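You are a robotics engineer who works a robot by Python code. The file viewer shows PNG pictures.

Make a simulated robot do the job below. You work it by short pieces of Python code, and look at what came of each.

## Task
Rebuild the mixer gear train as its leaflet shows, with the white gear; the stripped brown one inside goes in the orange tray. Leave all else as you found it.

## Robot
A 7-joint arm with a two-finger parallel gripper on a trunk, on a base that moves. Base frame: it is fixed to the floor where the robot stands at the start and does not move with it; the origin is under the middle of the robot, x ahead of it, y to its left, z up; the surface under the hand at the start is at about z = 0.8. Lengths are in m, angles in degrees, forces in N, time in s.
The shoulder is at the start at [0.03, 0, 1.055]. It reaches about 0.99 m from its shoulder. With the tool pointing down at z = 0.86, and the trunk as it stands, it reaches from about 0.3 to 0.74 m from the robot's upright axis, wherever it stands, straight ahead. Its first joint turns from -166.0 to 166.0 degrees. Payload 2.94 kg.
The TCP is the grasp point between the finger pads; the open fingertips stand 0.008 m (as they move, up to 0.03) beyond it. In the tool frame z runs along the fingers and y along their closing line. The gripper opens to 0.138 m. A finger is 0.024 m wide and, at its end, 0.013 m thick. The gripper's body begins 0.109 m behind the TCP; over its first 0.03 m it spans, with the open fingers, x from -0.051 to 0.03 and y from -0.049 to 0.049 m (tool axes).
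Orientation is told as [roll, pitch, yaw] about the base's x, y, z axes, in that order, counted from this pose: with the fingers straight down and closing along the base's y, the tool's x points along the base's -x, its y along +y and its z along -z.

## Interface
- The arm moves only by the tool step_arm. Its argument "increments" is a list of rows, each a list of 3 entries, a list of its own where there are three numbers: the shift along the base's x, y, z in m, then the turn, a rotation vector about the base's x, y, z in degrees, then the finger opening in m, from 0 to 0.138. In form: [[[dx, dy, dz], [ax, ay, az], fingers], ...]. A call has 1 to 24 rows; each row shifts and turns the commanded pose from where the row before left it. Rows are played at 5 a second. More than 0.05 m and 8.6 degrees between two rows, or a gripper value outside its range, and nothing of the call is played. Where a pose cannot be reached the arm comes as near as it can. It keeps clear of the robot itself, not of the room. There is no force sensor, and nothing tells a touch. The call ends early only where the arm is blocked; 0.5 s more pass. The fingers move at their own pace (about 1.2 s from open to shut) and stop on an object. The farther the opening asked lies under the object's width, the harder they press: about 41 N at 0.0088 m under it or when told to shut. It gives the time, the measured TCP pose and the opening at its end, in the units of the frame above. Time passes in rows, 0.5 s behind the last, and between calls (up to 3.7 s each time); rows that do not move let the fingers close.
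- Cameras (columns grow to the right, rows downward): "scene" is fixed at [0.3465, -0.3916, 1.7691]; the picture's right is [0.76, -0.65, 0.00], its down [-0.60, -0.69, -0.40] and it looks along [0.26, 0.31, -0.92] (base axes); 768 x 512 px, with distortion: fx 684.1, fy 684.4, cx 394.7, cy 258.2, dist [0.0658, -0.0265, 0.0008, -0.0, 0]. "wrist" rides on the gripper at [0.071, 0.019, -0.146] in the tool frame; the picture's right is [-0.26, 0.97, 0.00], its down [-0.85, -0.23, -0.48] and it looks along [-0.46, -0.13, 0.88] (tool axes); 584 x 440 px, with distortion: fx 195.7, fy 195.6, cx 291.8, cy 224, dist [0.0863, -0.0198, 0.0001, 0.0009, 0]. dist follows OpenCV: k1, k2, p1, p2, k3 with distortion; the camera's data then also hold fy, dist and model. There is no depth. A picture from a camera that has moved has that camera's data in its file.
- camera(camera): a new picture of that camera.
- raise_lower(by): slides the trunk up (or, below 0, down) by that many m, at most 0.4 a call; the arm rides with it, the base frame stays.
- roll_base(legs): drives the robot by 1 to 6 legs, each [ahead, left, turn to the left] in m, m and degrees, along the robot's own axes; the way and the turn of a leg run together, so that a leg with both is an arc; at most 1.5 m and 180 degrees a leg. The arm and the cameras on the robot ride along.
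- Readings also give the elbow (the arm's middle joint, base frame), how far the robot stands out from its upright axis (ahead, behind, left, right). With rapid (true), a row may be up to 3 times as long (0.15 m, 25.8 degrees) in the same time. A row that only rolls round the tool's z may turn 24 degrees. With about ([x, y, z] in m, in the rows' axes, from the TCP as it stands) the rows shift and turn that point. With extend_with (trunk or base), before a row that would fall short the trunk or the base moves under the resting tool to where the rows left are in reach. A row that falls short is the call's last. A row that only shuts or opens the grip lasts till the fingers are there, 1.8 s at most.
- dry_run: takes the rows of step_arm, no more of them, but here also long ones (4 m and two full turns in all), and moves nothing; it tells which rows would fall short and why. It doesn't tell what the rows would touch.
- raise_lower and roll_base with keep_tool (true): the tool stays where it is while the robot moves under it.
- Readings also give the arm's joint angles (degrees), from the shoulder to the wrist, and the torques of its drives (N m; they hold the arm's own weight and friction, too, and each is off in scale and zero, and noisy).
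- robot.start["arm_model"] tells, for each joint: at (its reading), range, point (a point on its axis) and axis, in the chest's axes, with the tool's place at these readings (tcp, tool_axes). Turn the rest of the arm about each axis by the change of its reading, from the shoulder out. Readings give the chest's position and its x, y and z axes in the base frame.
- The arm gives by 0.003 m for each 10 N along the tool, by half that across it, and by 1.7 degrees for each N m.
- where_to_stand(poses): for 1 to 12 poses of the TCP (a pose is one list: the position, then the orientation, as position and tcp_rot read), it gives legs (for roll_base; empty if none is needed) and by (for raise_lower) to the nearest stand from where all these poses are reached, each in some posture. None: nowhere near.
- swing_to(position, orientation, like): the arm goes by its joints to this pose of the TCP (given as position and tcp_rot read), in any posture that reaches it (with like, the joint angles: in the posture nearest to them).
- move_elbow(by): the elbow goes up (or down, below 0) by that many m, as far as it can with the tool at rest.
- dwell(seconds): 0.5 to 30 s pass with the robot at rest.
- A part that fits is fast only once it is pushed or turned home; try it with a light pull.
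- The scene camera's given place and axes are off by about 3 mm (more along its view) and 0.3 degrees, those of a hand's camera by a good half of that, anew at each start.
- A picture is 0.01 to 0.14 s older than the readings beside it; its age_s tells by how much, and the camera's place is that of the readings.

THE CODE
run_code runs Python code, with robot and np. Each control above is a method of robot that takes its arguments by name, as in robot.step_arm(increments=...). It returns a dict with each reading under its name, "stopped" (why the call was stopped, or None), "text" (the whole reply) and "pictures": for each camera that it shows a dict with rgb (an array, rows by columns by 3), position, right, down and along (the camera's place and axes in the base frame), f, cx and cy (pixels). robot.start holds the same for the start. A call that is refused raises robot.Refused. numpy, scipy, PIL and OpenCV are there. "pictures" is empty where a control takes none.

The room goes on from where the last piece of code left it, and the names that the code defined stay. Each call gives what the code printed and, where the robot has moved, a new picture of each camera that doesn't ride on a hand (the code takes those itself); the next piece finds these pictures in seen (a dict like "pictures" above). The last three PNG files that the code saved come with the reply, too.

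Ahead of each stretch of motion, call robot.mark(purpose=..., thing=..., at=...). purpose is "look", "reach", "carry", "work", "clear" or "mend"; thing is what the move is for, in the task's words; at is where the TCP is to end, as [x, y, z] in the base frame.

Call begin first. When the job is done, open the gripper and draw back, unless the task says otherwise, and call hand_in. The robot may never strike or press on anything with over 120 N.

Request:
begin()

```text
The code runs in /workdir/runs/start0.
t: 0.0
position: [0.4585, -0.0776, 1.0568]
tcp_rot: [-0.1, 0.0, 0.1]
finger_gap: 0.1382
joint angles: [10.7, 9.4, 0.6, 98.8, -0.1, 71.8, -10.1]
joint torques: [0.25, -10.45, 0.22, -12.08, 0.12, 0.04, -0.04]
elbow: [0.1214, -0.0167, 1.4047]
trunk travel left (down, up): [-0.275, 0.179]
robot x, y, heading: [-0.0017, 0.0025, 0.2]
stands out: [0.51, 0.283, 0.283, 0.283]
chest position: [0.0001, 0.0007, 1.0538]
chest axes: [[1.0, 0.0, 0.0], [0.0, 1.0, 0.0], [0.0, 0.0, 1.0]]
at 0 s; pictures: scene
```

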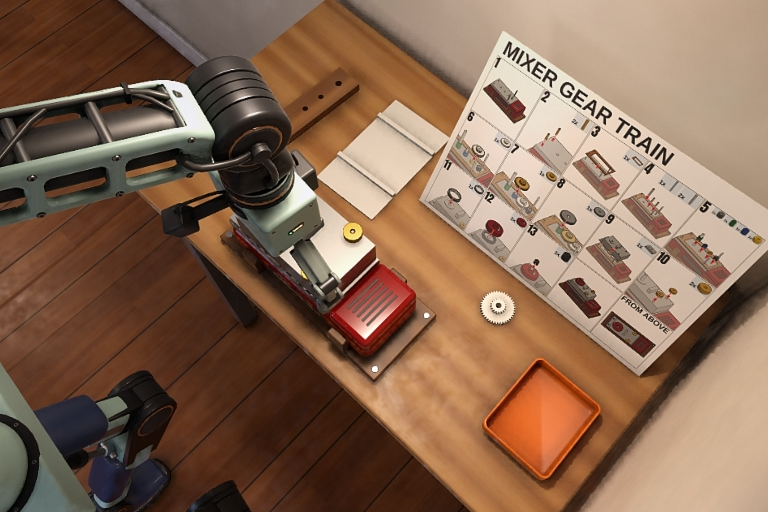

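```python
import cv2, numpy as np
from PIL import Image
print(robot.start.keys())
print(robot.start['arm_model'])
r=robot.camera(camera='wrist'); w=r['pictures']['wrist']
print({k:v for k,v in w.items() if k!='rgb'})
Image.fromarray(w['rgb']).resize((1168,880),Image.LANCZOS).save('w0.png')
r=robot.camera(camera='scene'); s=r['pictures']['scene']
print({k:v for k,v in s.items() if k!='rgb'})
Image.fromarray(s['rgb']).crop((410,20,768,390)).resize((1432,1480),Image.LANCZOS).save('leaf.png')
Image.fromarray(s['rgb']).crop((200,50,560,400)).resize((1440,1400),Image.LANCZOS).save('mix.png')
```

```text
dict_keys(['stopped', 'text', 't', 'position', 'tcp_rot', 'finger_gap', 'joint angles', 'joint torques', 'elbow', 'trunk travel left (down, up)', 'robot x, y, heading', 'stands out', 'chest position', 'chest axes', 'pictures', 'arm_model'])
{'at': [10.71, 9.39, 0.55, 98.75, -0.12, 71.84, -10.12], 'range': [[-164.0, 164.0], [-84.0, 118.0], [-147.0, 147.0], [2.0, 147.0], [-164.0, 164.0], [-115.0, 115.0], [-172.0, 172.0]], 'point': [[0.03, 0.0, -0.14], [0.03, 0.0, 0.0], [0.0473, -0.0033, 0.1066], [0.1209, -0.0169, 0.3496], [0.2362, -0.0375, 0.3472], [0.4588, -0.0773, 0.2731], [0.4588, -0.0773, 0.2031]], 'axis': [[0.0, 0.0, -1.0], [0.1858, 0.9826, 0.0], [0.1603, -0.0303, 0.9866], [0.1764, 0.9843, 0.0016], [0.9355, -0.1672, -0.3114], [0.1758, 0.9844, -0.0004], [0.0002, -0.0004, -1.0]], 'slides': [False, False, False, False, False, False, False], 'tcp': [0.4589, -0.0774, 0.0011], 'tool_axes': [[-1.0, 0.0001, -0.0002], [0.0001, 1.0, -0.0004], [0.0002, -0.0004, -1.0]]}
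{'position': array([ 0.3879, -0.0586,  1.2025]), 'right': array([0.2611, 0.9654, 0.0017]), 'down': array([ 0.8492, -0.2305,  0.4752]), 'along': array([ 0.4591, -0.1226, -0.8798]), 'f': 195.7, 'cx': 291.8, 'cy': 224.0, 'fy': 195.6, 'dist': array([ 0.0863, -0.0198,  0.0001,  0.0009,  0.    ]), 'model': 'radial', 'age_s': 0.042}
{'position': array([ 0.3465, -0.3916,  1.7691]), 'right': array([ 0.7588, -0.6513,  0.    ]), 'down': array([-0.596 , -0.6944, -0.4032]), 'along': array([ 0.2626,  0.306 , -0.9151]), 'f': 684.1, 'cx': 394.7, 'cy': 258.2, 'fy': 684.4, 'dist': array([ 0.0658, -0.0265,  0.0008, -0.    ,  0.    ]), 'model': 'radial', 'age_s': 0.101}
at 0 s; pictures: w0.png, leaf.png, mix.png
```

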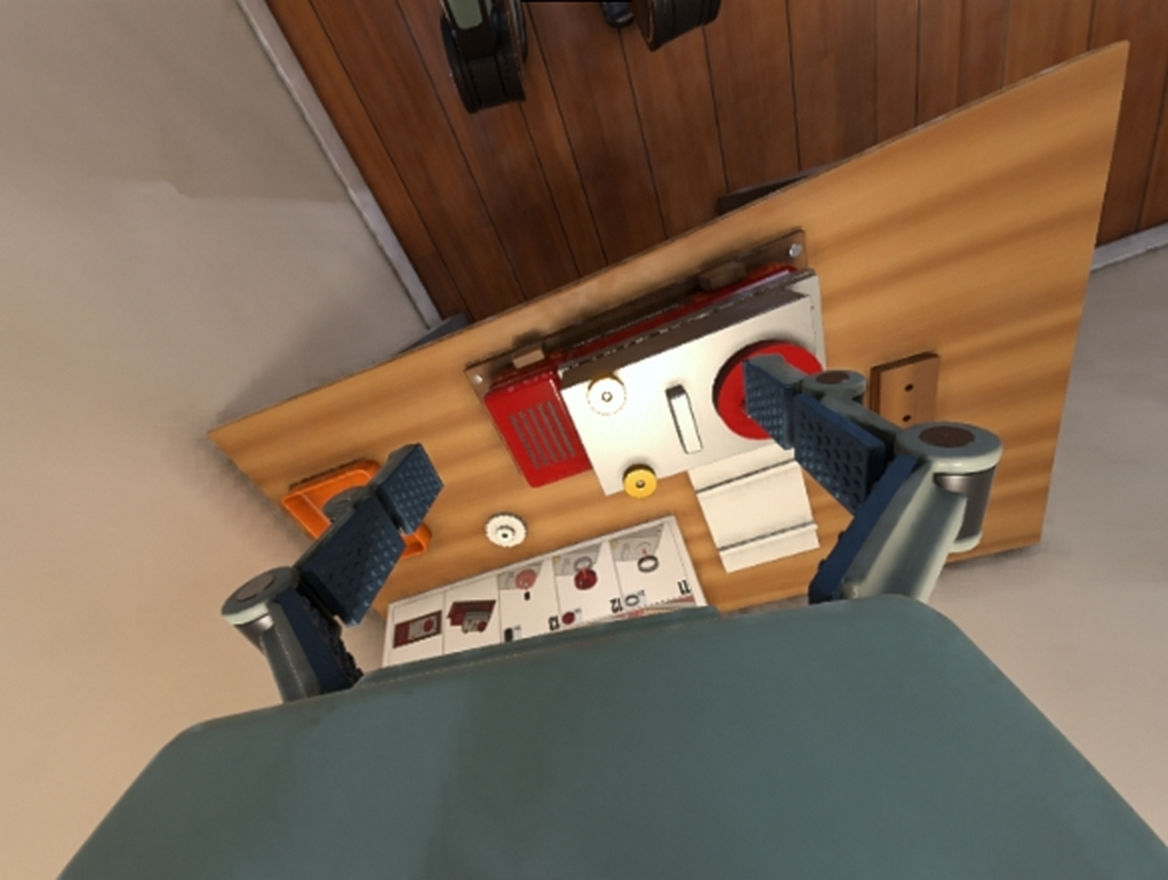

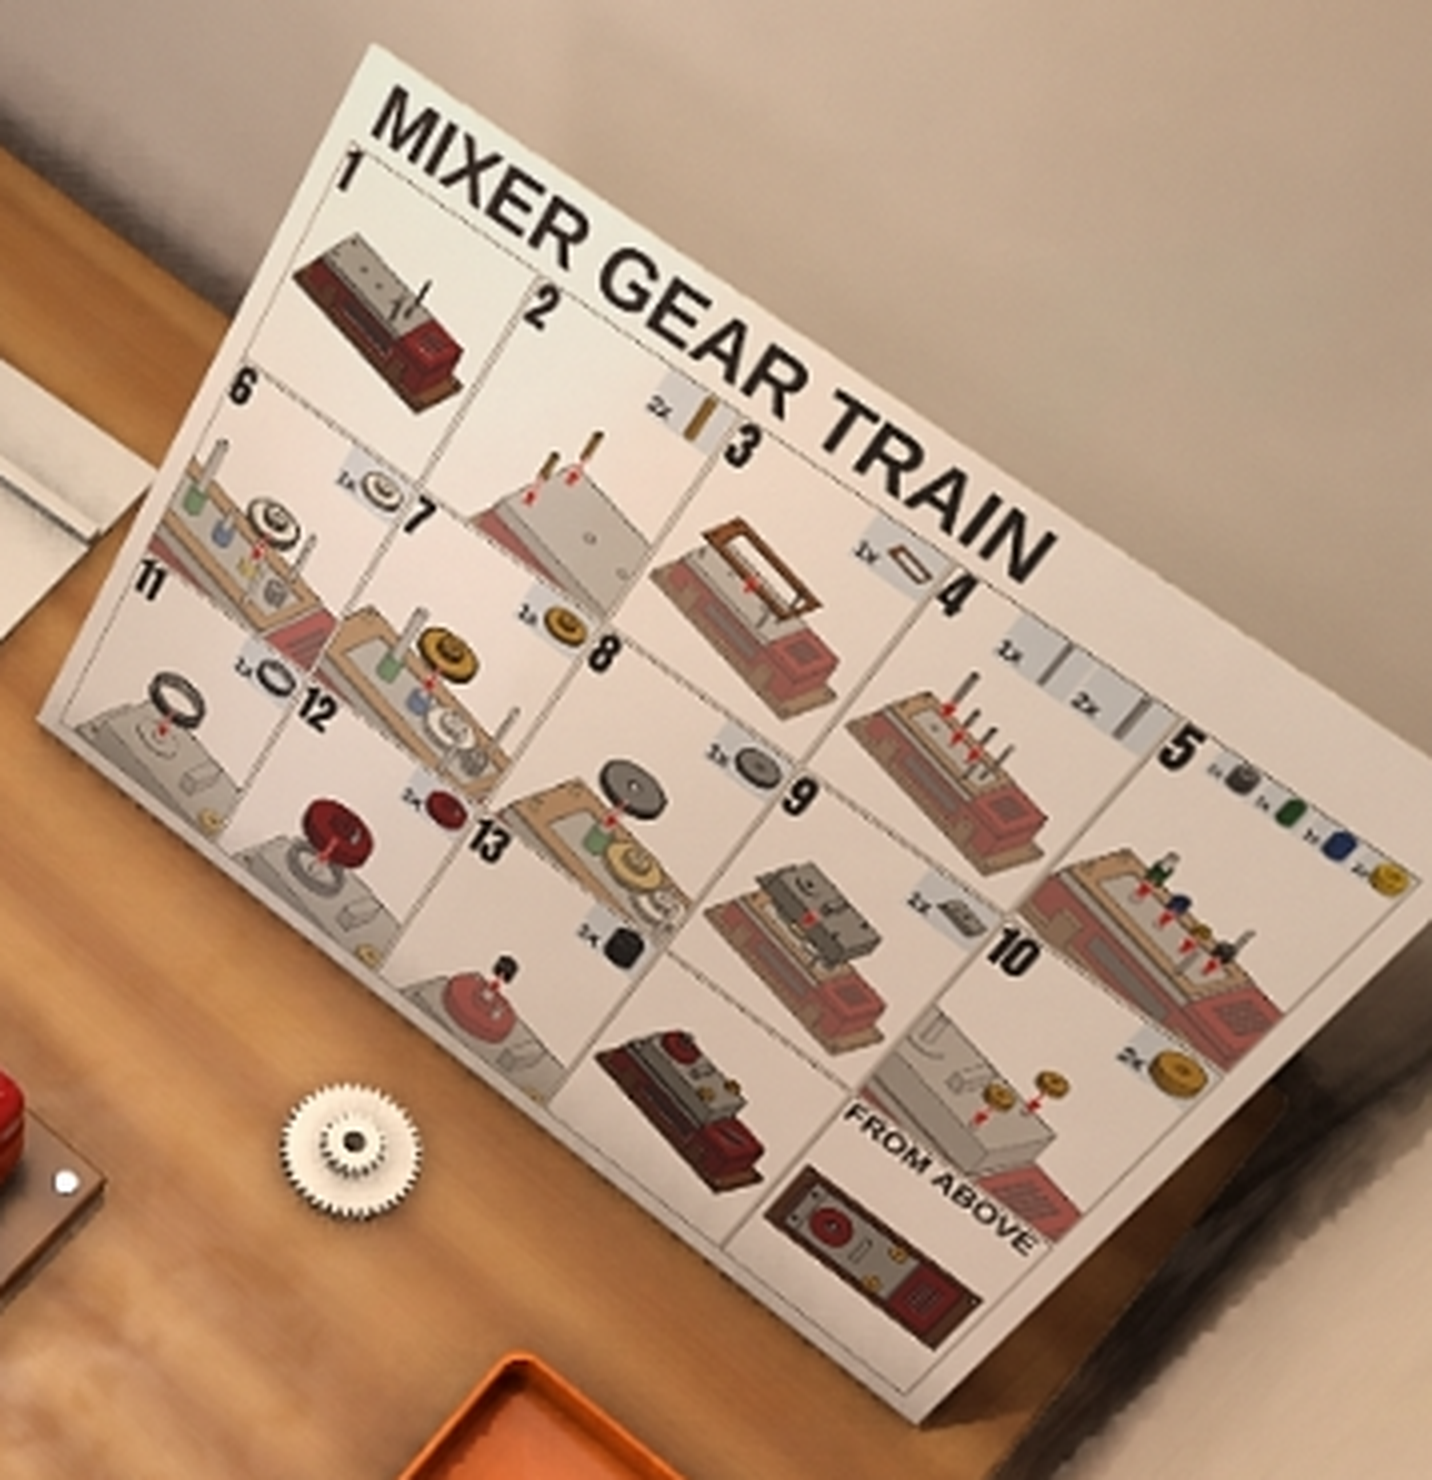

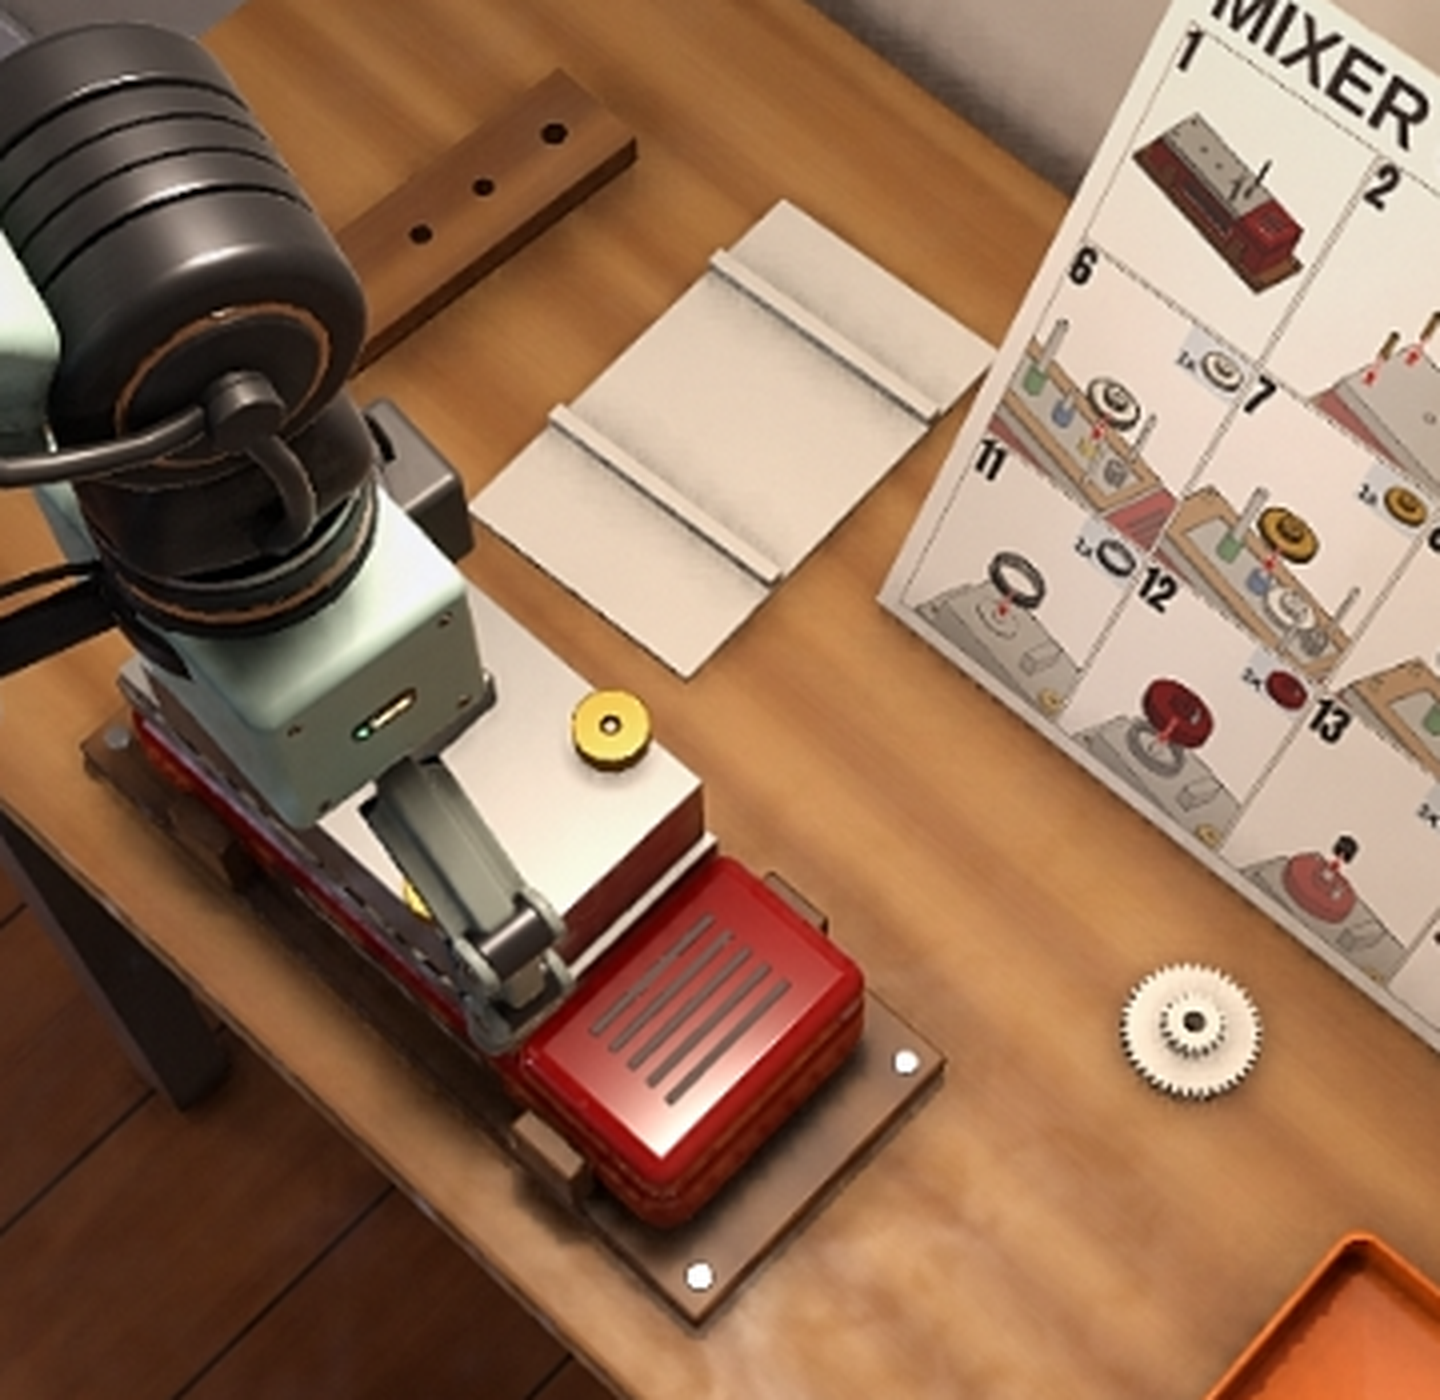

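```python
def grab(cam,n=6):
    ims=[]
    for i in range(n):
        p=robot.camera(camera=cam)['pictures'][cam]; ims.append(p['rgb'].astype(np.float32))
    p=dict(p); p['rgb']=np.clip(np.mean(ims,0),0,255).astype(np.uint8); p['f32']=np.mean(ims,0)
    return p
S0=grab('scene',12); W0=grab('wrist',8)
src=np.float32([[410+372/4,20+43/4],[410+1530/4,20+812/4],[410+918/4,20+1425/4],[410+38/4,20+718/4]])-0.375
dst=np.float32([[0,0],[2000,0],[2000,1400],[0,1400]])
H=cv2.getPerspectiveTransform(src,dst)
im=cv2.warpPerspective(S0['rgb'],H,(2000,1400),flags=cv2.INTER_LANCZOS4)
Image.fromarray(im).save('leaf.png')
Image.fromarray(W0['rgb']).crop((220,100,490,300)).resize((1620,1200),Image.LANCZOS).save('w0.png')
```

```text
at 0 s; pictures: leaf.png, w0.png
```

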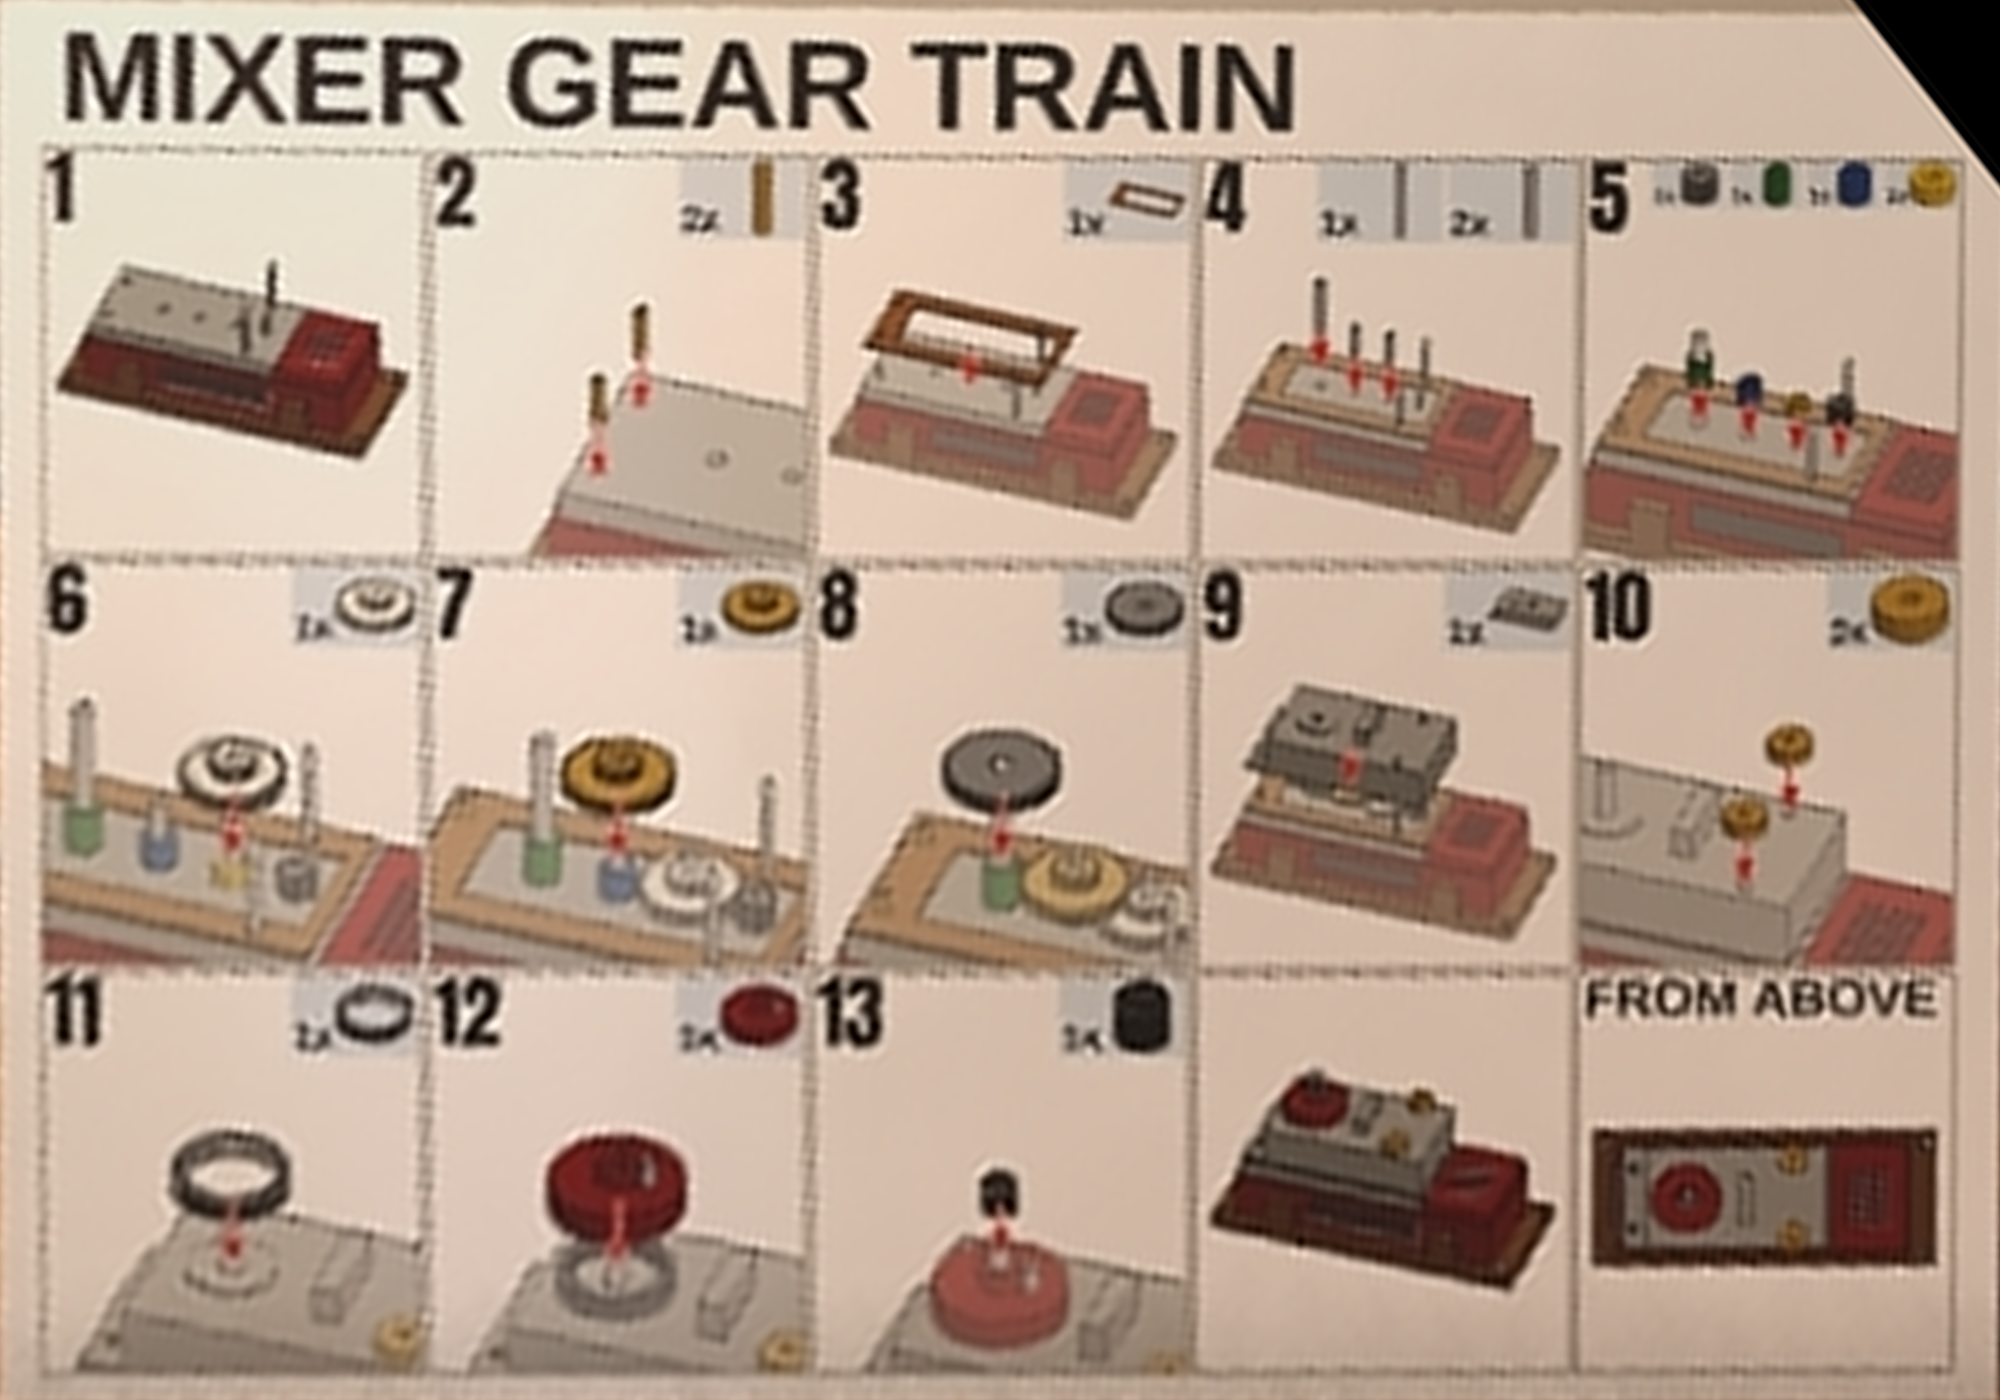

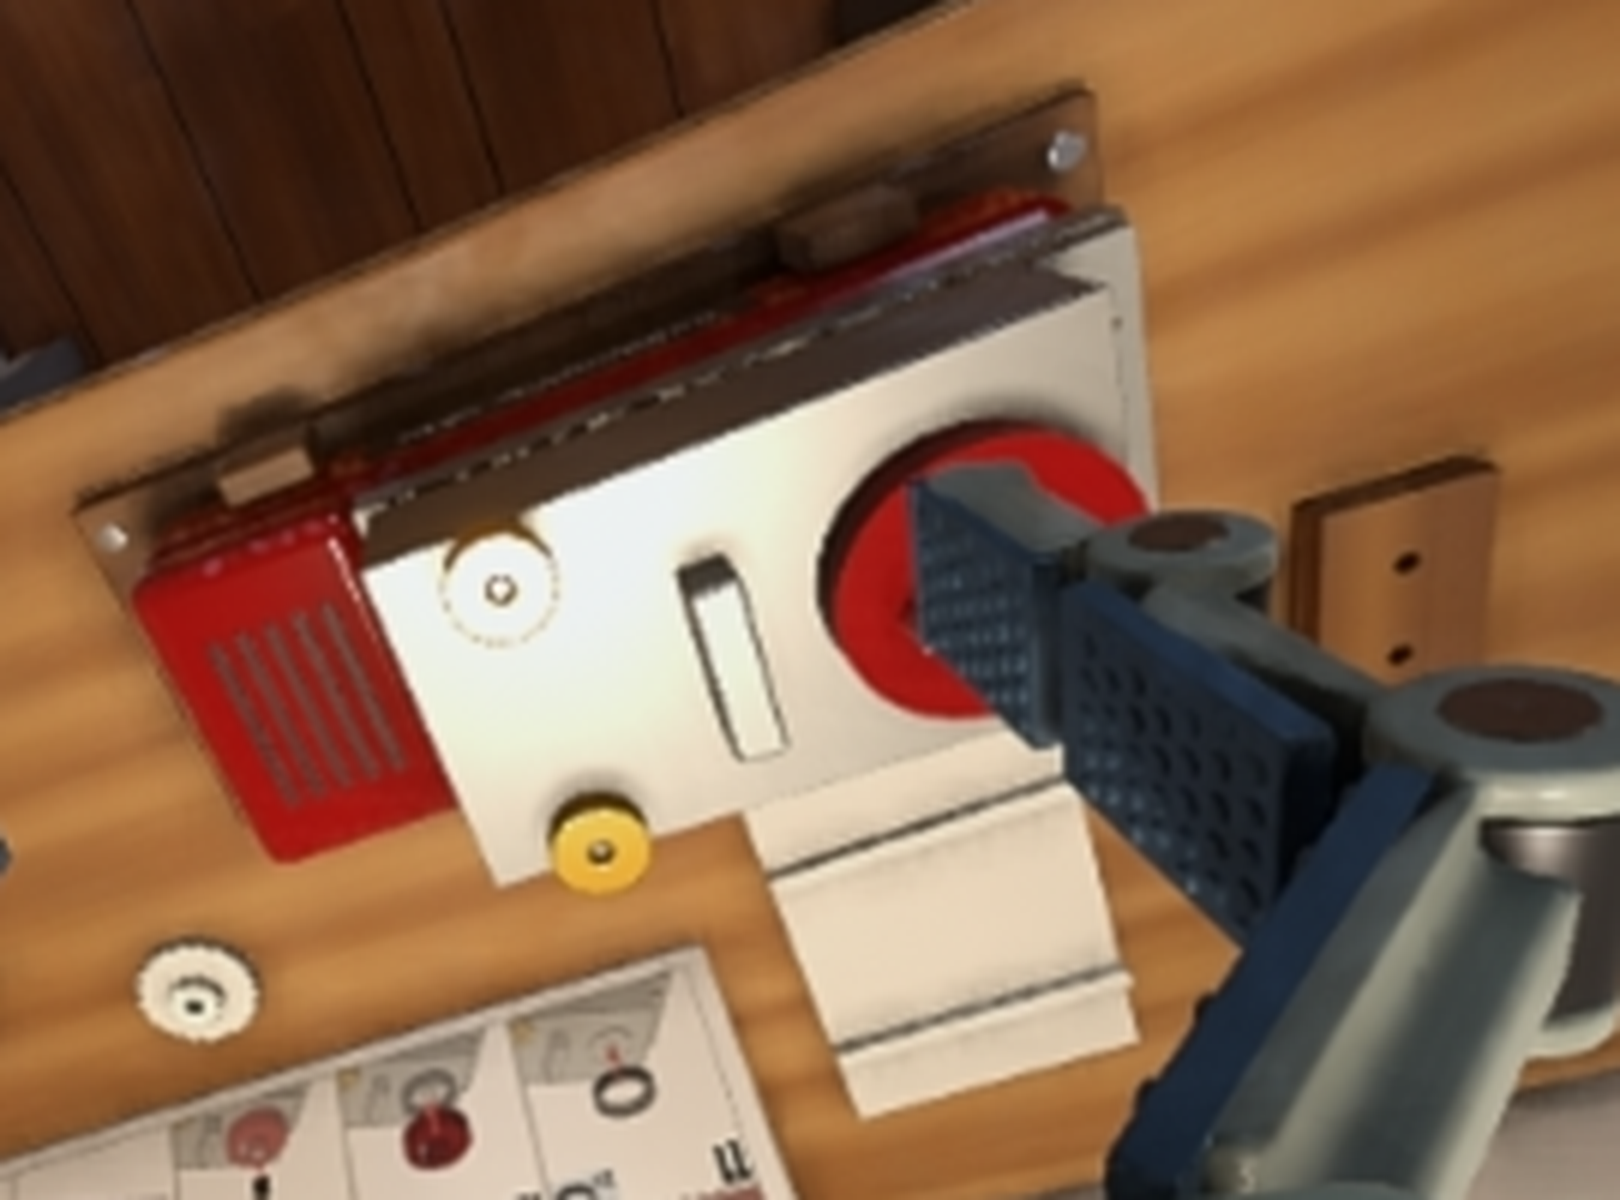

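```python
from scipy.spatial.transform import Rotation as Rot
from scipy.optimize import least_squares
def Km(p): return np.array([[p['f'],0,p['cx']],[0,p['fy'],p['cy']],[0,0,1.]])
def Rm(p):
    M=np.array([p['right'],p['down'],p['along']],float); u,_,v=np.linalg.svd(M); return u@v
def ray(p,uv):
    n=cv2.undistortPointsIter(np.array([[uv]],float),Km(p),np.array(p['dist'],float),None,None,(3,100,1e-10))[0,0]
    d=Rm(p).T@np.array([n[0],n[1],1]); return np.array(p['position'],float),d/np.linalg.norm(d)
def proj(p,X):
    X=np.atleast_2d(np.array(X,float)); c=(X-np.array(p['position']))@Rm(p).T
    x=c[:,0]/c[:,2]; y=c[:,1]/c[:,2]; k1,k2,p1,p2,k3=p['dist']; r2=x*x+y*y; f=1+k1*r2+k2*r2*r2+k3*r2**3
    xd=x*f+2*p1*x*y+p2*(r2+2*x*x); yd=y*f+p1*(r2+2*y*y)+2*p2*x*y
    return np.c_[p['f']*xd+p['cx'],p['fy']*yd+p['cy']]
def onz(p,uv,z):
    o,d=ray(p,uv); return o+d*(z-o[2])/d[2]
def tri(obs):
    A=np.zeros((3,3));b=np.zeros(3)
    for p,uv in obs:
        o,d=ray(p,uv); M=np.eye(3)-np.outer(d,d); A+=M;b+=M@o
    X=np.linalg.solve(A,b)
    X=least_squares(lambda X:np.concatenate([proj(p,X)[0]-uv for p,uv in obs]),X).x
    return X,[np.round(proj(p,X)[0]-uv,2) for p,uv in obs]
def cu(u,v,x0,y0,k): return np.array([x0+(u+.5)/k-.5,y0+(v+.5)/k-.5])
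np.set_printoptions(precision=4,suppress=True)
s=lambda u,v:(S0,cu(u,v,200,50,4)); w=lambda u,v:(W0,cu(u,v,220,100,6))
for n,a,b in [('nutfar',s(611,724),w(600,851)),('white',s(1194,1021),w(196,1003)),('screwNR',s(699,1276),w(112,538)),('screwNL',s(118,738),w(1066,150)),
 ('covFR',s(701,781),w(497,886)),('mat far right',s(995,352),w(862,1118)),('mat far left',s(785,199),w(1139,1041)),('rib far L',s(718,252),w(1130,975)),('rib near R',s(778,576),w(772,885)),('board NR',s(696,1318),w(75,512))]:
    print(n,*tri([a,b]))
for n,uv in [('h1',(554,133)),('h2',(483,187)),('h3',(421,234))]: print(n,onz(*s(*uv),0.82))
for n,uv in [('h',(1407,562)),('h',(1400,654))]: print(n,onz(*w(*uv),0.82))
for uv in [(540,358),(602,408),(543,481),(483,425)]: print('tray',onz(S0,uv,0.82))
for uv in [(419,200),(640,376)]: print('leaf',onz(S0,uv,0.80))
```

```text
nutfar [ 0.5599 -0.0571  0.9573] [array([-0.11,  3.15]), array([2.85, 2.05])]
white [ 0.6804 -0.2328  0.8277] [array([-0.43,  1.66]), array([2.05, 2.05])]
screwNR [ 0.4818 -0.1889  0.8368] [array([-0.83,  1.05]), array([0.8 , 1.62])]
screwNL [0.4422 0.0839 0.885 ] [array([-0.6 ,  2.58]), array([1.87, 1.84])]
covFR [ 0.5733 -0.0864  0.9435] [array([-0.28,  2.63]), array([2.48, 1.99])]
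mat far right [0.8269 0.0303 0.8147] [array([0.85, 2.46]), array([3.58, 1.13])]
mat far left [0.8166 0.1491 0.8051] [array([1.49, 2.39]), array([3.49, 0.32])]
rib far L [0.7755 0.1444 0.8088] [array([1.62, 2.68]), array([3.79, 0.42])]
rib near R [0.688  0.0067 0.8207] [array([0.42, 2.59]), array([3.28, 1.67])]
board NR [ 0.4721 -0.1985  0.8325] [array([-0.92,  1.08]), array([0.79, 1.73])]
h1 [0.758  0.2357 0.82  ]
h2 [0.7179 0.2334 0.82  ]
h3 [0.6834 0.2315 0.82  ]
h [0.6046 0.2131 0.82  ]
h [0.639  0.2146 0.82  ]
tray [ 0.6746 -0.3258  0.82  ]
tray [ 0.6885 -0.4297  0.82  ]
tray [ 0.5585 -0.4439  0.82  ]
tray [ 0.5485 -0.341   0.82  ]
leaf [ 0.7208 -0.0155  0.8   ]
leaf [ 0.7706 -0.4345  0.8   ]
at 0 s; pictures: none, as the robot has not moved
```

```python
def ortho(p,z,xr,yr,res,grid=0.05,img=None):
    xs=np.arange(xr[1],xr[0],-res); ys=np.arange(yr[1],yr[0],-res)
    Y,X=np.meshgrid(ys,xs); uv=proj(p,np.c_[X.ravel(),Y.ravel(),np.full(X.size,z)]).astype(np.float32)
    im=cv2.remap(p['rgb'] if img is None else img,uv[:,0].reshape(X.shape),uv[:,1].reshape(X.shape),cv2.INTER_CUBIC)
    if grid:
        ov=im.copy()
        for x in np.arange(np.ceil(xr[0]/grid)*grid,xr[1],grid):
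            r=int(round((xr[1]-x)/res)); cv2.line(ov,(0,r),(im.shape[1],r),(0,255,255),1); cv2.putText(im,'%.3f'%x,(2,r-2),0,0.45,(0,255,255),1);cv2.putText(ov,'%.3f'%x,(2,r-2),0,0.45,(0,255,255),1)
        for y in np.arange(np.ceil(yr[0]/grid)*grid,yr[1],grid):
            c=int(round((yr[1]-y)/res)); cv2.line(ov,(c,0),(c,im.shape[0]),(0,255,255),1); cv2.putText(im,'%.3f'%y,(c+2,12),0,0.45,(0,255,255),1);cv2.putText(ov,'%.3f'%y,(c+2,12),0,0.45,(0,255,255),1)
        im=cv2.addWeighted(im,.65,ov,.35,0)
    return im
def save(im,n): Image.fromarray(im).save(n)
save(ortho(S0,0.80,(0.3,0.95),(-0.6,0.55),0.0008),'a.png')
save(ortho(W0,0.80,(0.3,0.95),(-0.6,0.55),0.0008),'b.png')
save(ortho(W0,0.945,(0.42,0.62),(-0.18,0.14),0.00025,0.02),'c.png')
p0=np.array(robot.start['position'])
for tgt,yaw in [([0.68,-0.233,0.835],-84),([0.61,-0.385,0.85],-84),([0.735,0.07,0.87],6),([0.5,0.27,0.87],6)]:
    print(robot.dry_run(increments=[[list(np.array(tgt)-p0),[0,0,yaw],0.06]])['text'])
```

```text
every row is in reach
every row is in reach
every row is in reach
every row is in reach
at 0 s; pictures: scene, a.png, b.png, c.png
```

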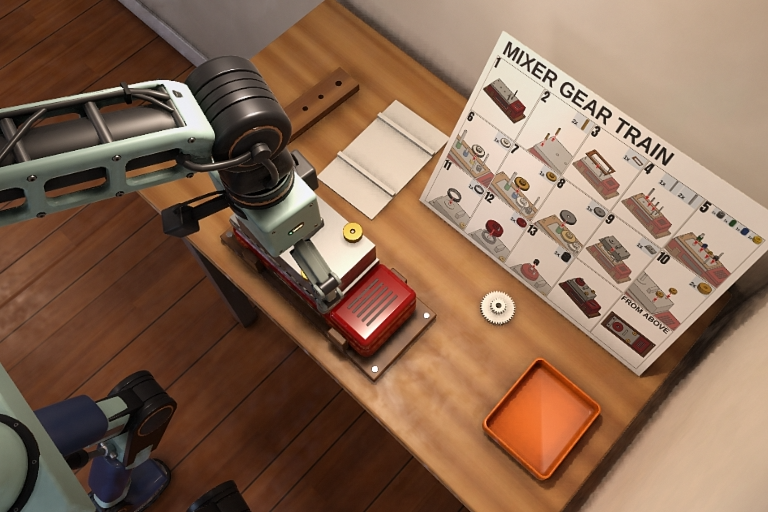

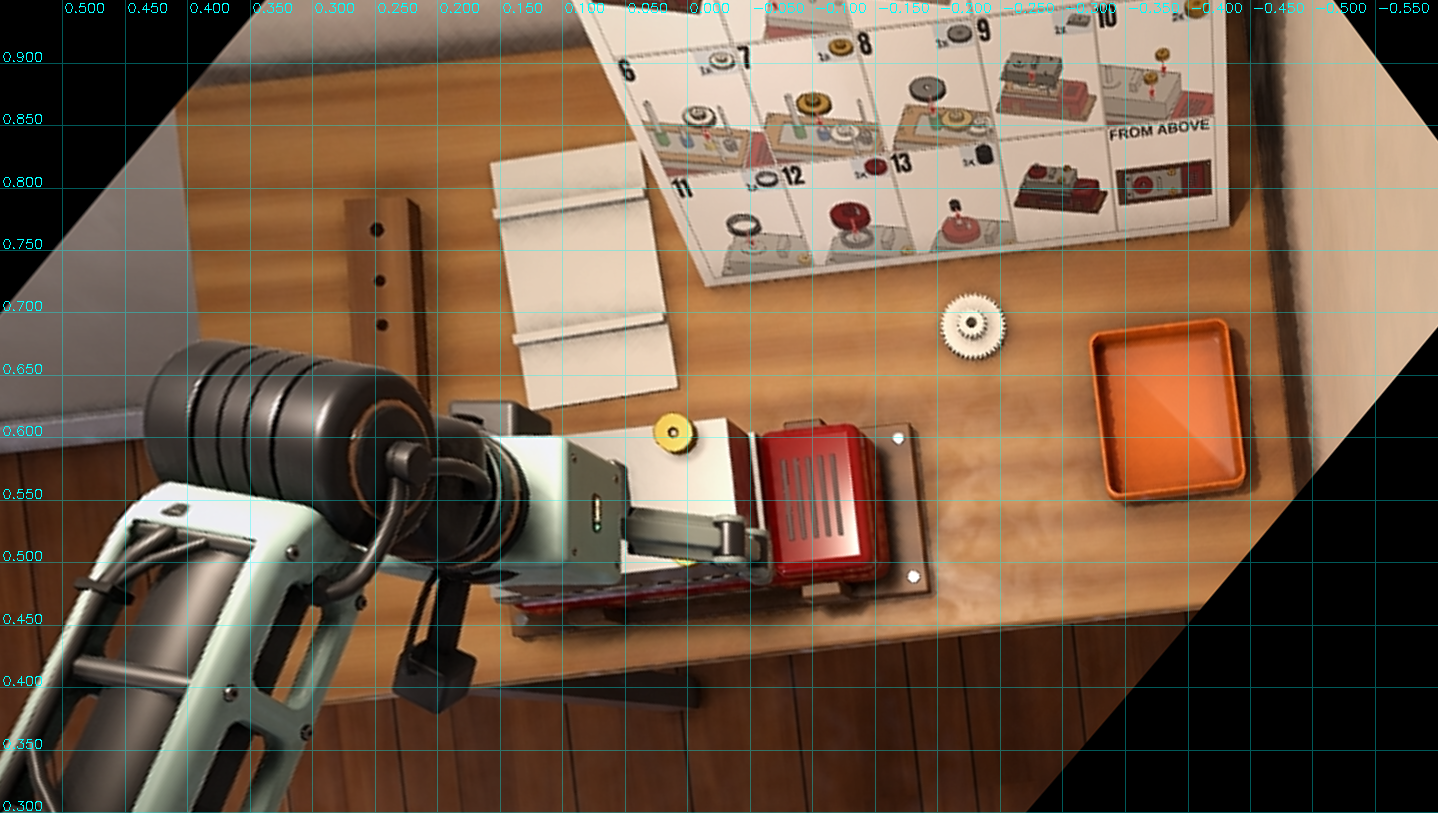

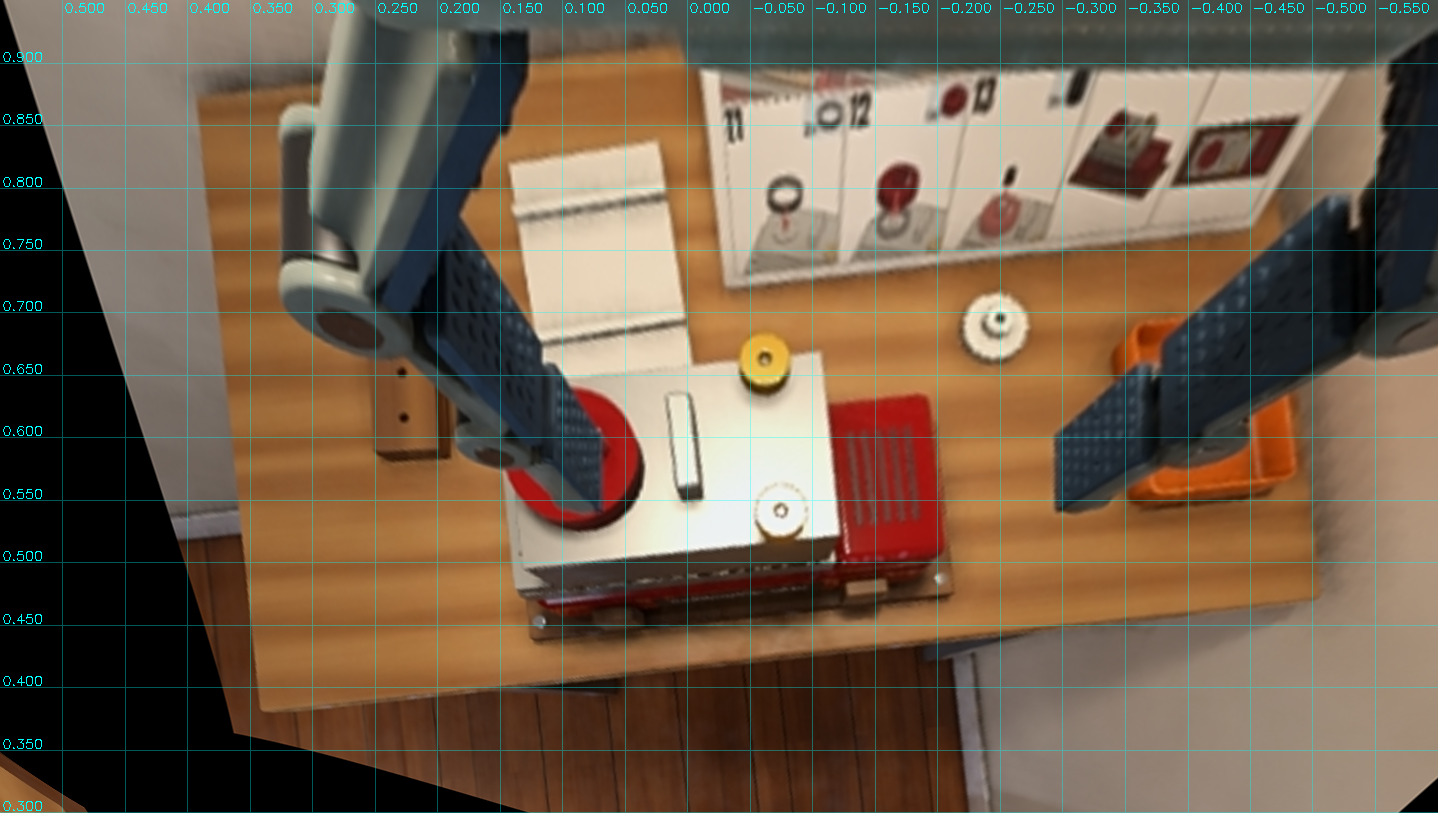

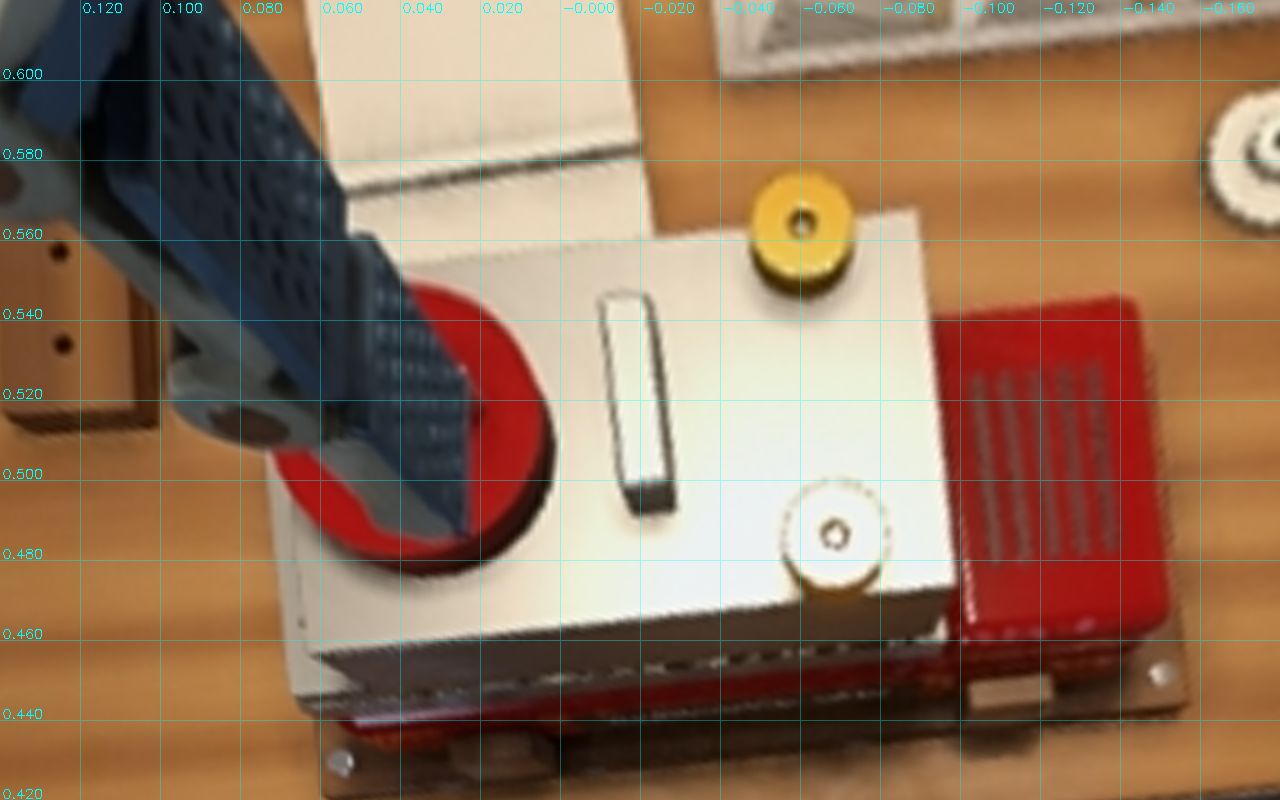

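```python
R0=np.array([[-1,0,0],[0,1,0],[0,0,-1.]])
def Rtool(rpy): return Rot.from_euler('xyz',rpy,degrees=True).as_matrix()@R0
CMD={'p':np.array([0.4585,-0.0776,1.0568]),'yaw':0.0,'g':0.138}
LOG=[]; last=robot.start
def show(r):
    print('t',r['t'],'pos',r['position'],'rot',r['tcp_rot'],'gap',r['finger_gap'],'stopped',r['stopped'],'| cmd',CMD['p'],round(CMD['yaw'],2),CMD['g'],'| d(mm)',np.round((np.array(r['position'])-CMD['p'])*1000,1))
    print('   q',r['joint angles'],'tau',r['joint torques'])
def play(rows,**kw):
    global last
    for i in range(0,len(rows),24):
        ch=rows[i:i+24]
        r=robot.step_arm(increments=[[[float(x) for x in a],[float(x) for x in b],float(c)] for a,b,c in ch],**kw)
        for a,b,c in ch: CMD['p']=CMD['p']+np.array(a); CMD['yaw']+=b[2]; CMD['g']=c
        last=r; LOG.append((dict(CMD),{k:v for k,v in r.items() if k!='pictures'}))
        if r['stopped']: print('STOPPED',r['text']); break
    show(r); return r
def seg(p0,y0,g0,p1,y1,g1,v=0.04,w=8.0,nmin=1):
    n=max(nmin,int(np.ceil(np.linalg.norm(p1-p0)/v-1e-9)),int(np.ceil(abs(y1-y0)/w-1e-9)))
    return [[(p1-p0)/n,[0,0,(y1-y0)/n],g1] for i in range(n)]
def path(*wps):
    # each waypoint: dict(p, yaw, g, v)
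    p,y,g=CMD['p'].copy(),CMD['yaw'],CMD['g']; rows=[]
    for w_ in wps:
        p1=np.array(w_.get('p',p),float)+np.array(w_.get('d',[0,0,0])); y1=w_.get('yaw',y); g1=w_.get('g',g)
        rows+=seg(p,y,g,p1,y1,g1,w_.get('v',0.04),w_.get('w',8.0),w_.get('n',1)); p,y,g=p1,y1,g1
    return rows
def go(*wps,**kw): return play(path(*wps),**kw)
V={}
def look(name,n=4,scene=True):
    w=grab('wrist',n); w['tcp']=np.array(last['position']); w['rot']=np.array(last['tcp_rot']); w['gap']=last['finger_gap']; w['cmd']=dict(CMD); w['q']=last['joint angles']
    V['w'+name]=w
    if scene:
        s_=grab('scene',n); s_['tcp']=w['tcp']; s_['rot']=w['rot']; s_['gap']=w['gap']; V['s'+name]=s_
    return w
W0['tcp']=np.array(robot.start['position']);W0['rot']=np.array(robot.start['tcp_rot']);W0['gap']=0.1382;W0['cmd']=dict(CMD);V['w0']=W0;V['s0']=S0
def crop(p,box,k,name):
    x0,y0,x1,y1=box
    Image.fromarray(p['rgb']).crop(box).resize(((x1-x0)*k,(y1-y0)*k),Image.BICUBIC).save(name)
robot.mark(purpose='reach',thing='black cap',at=[0.505,0.034,1.055])
go(dict(p=[0.505,0.034,1.055],yaw=-84,g=0.05))
look('1')
crop(V['w1'],(0,0,584,440),2,'a.png'); crop(V['w1'],(200,100,400,300),6,'b.png'); crop(V['s1'],(200,120,440,340),6,'c.png')
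```

```text
t 2.6 pos [0.5053, 0.0332, 1.0514] rot [-0.3, -0.3, -84.3] gap 0.0499 stopped None | cmd [0.505 0.034 1.055] -84.0 0.05 | d(mm) [ 0.3 -0.8 -3.6]
   q [-6.9, 16.0, -3.5, 90.5, 0.8, 73.7, 87.6] tau [0.42, -13.06, 0.45, -12.11, 0.24, -0.09, -0.18]
at 3 s; pictures: scene, a.png, b.png, c.png
```

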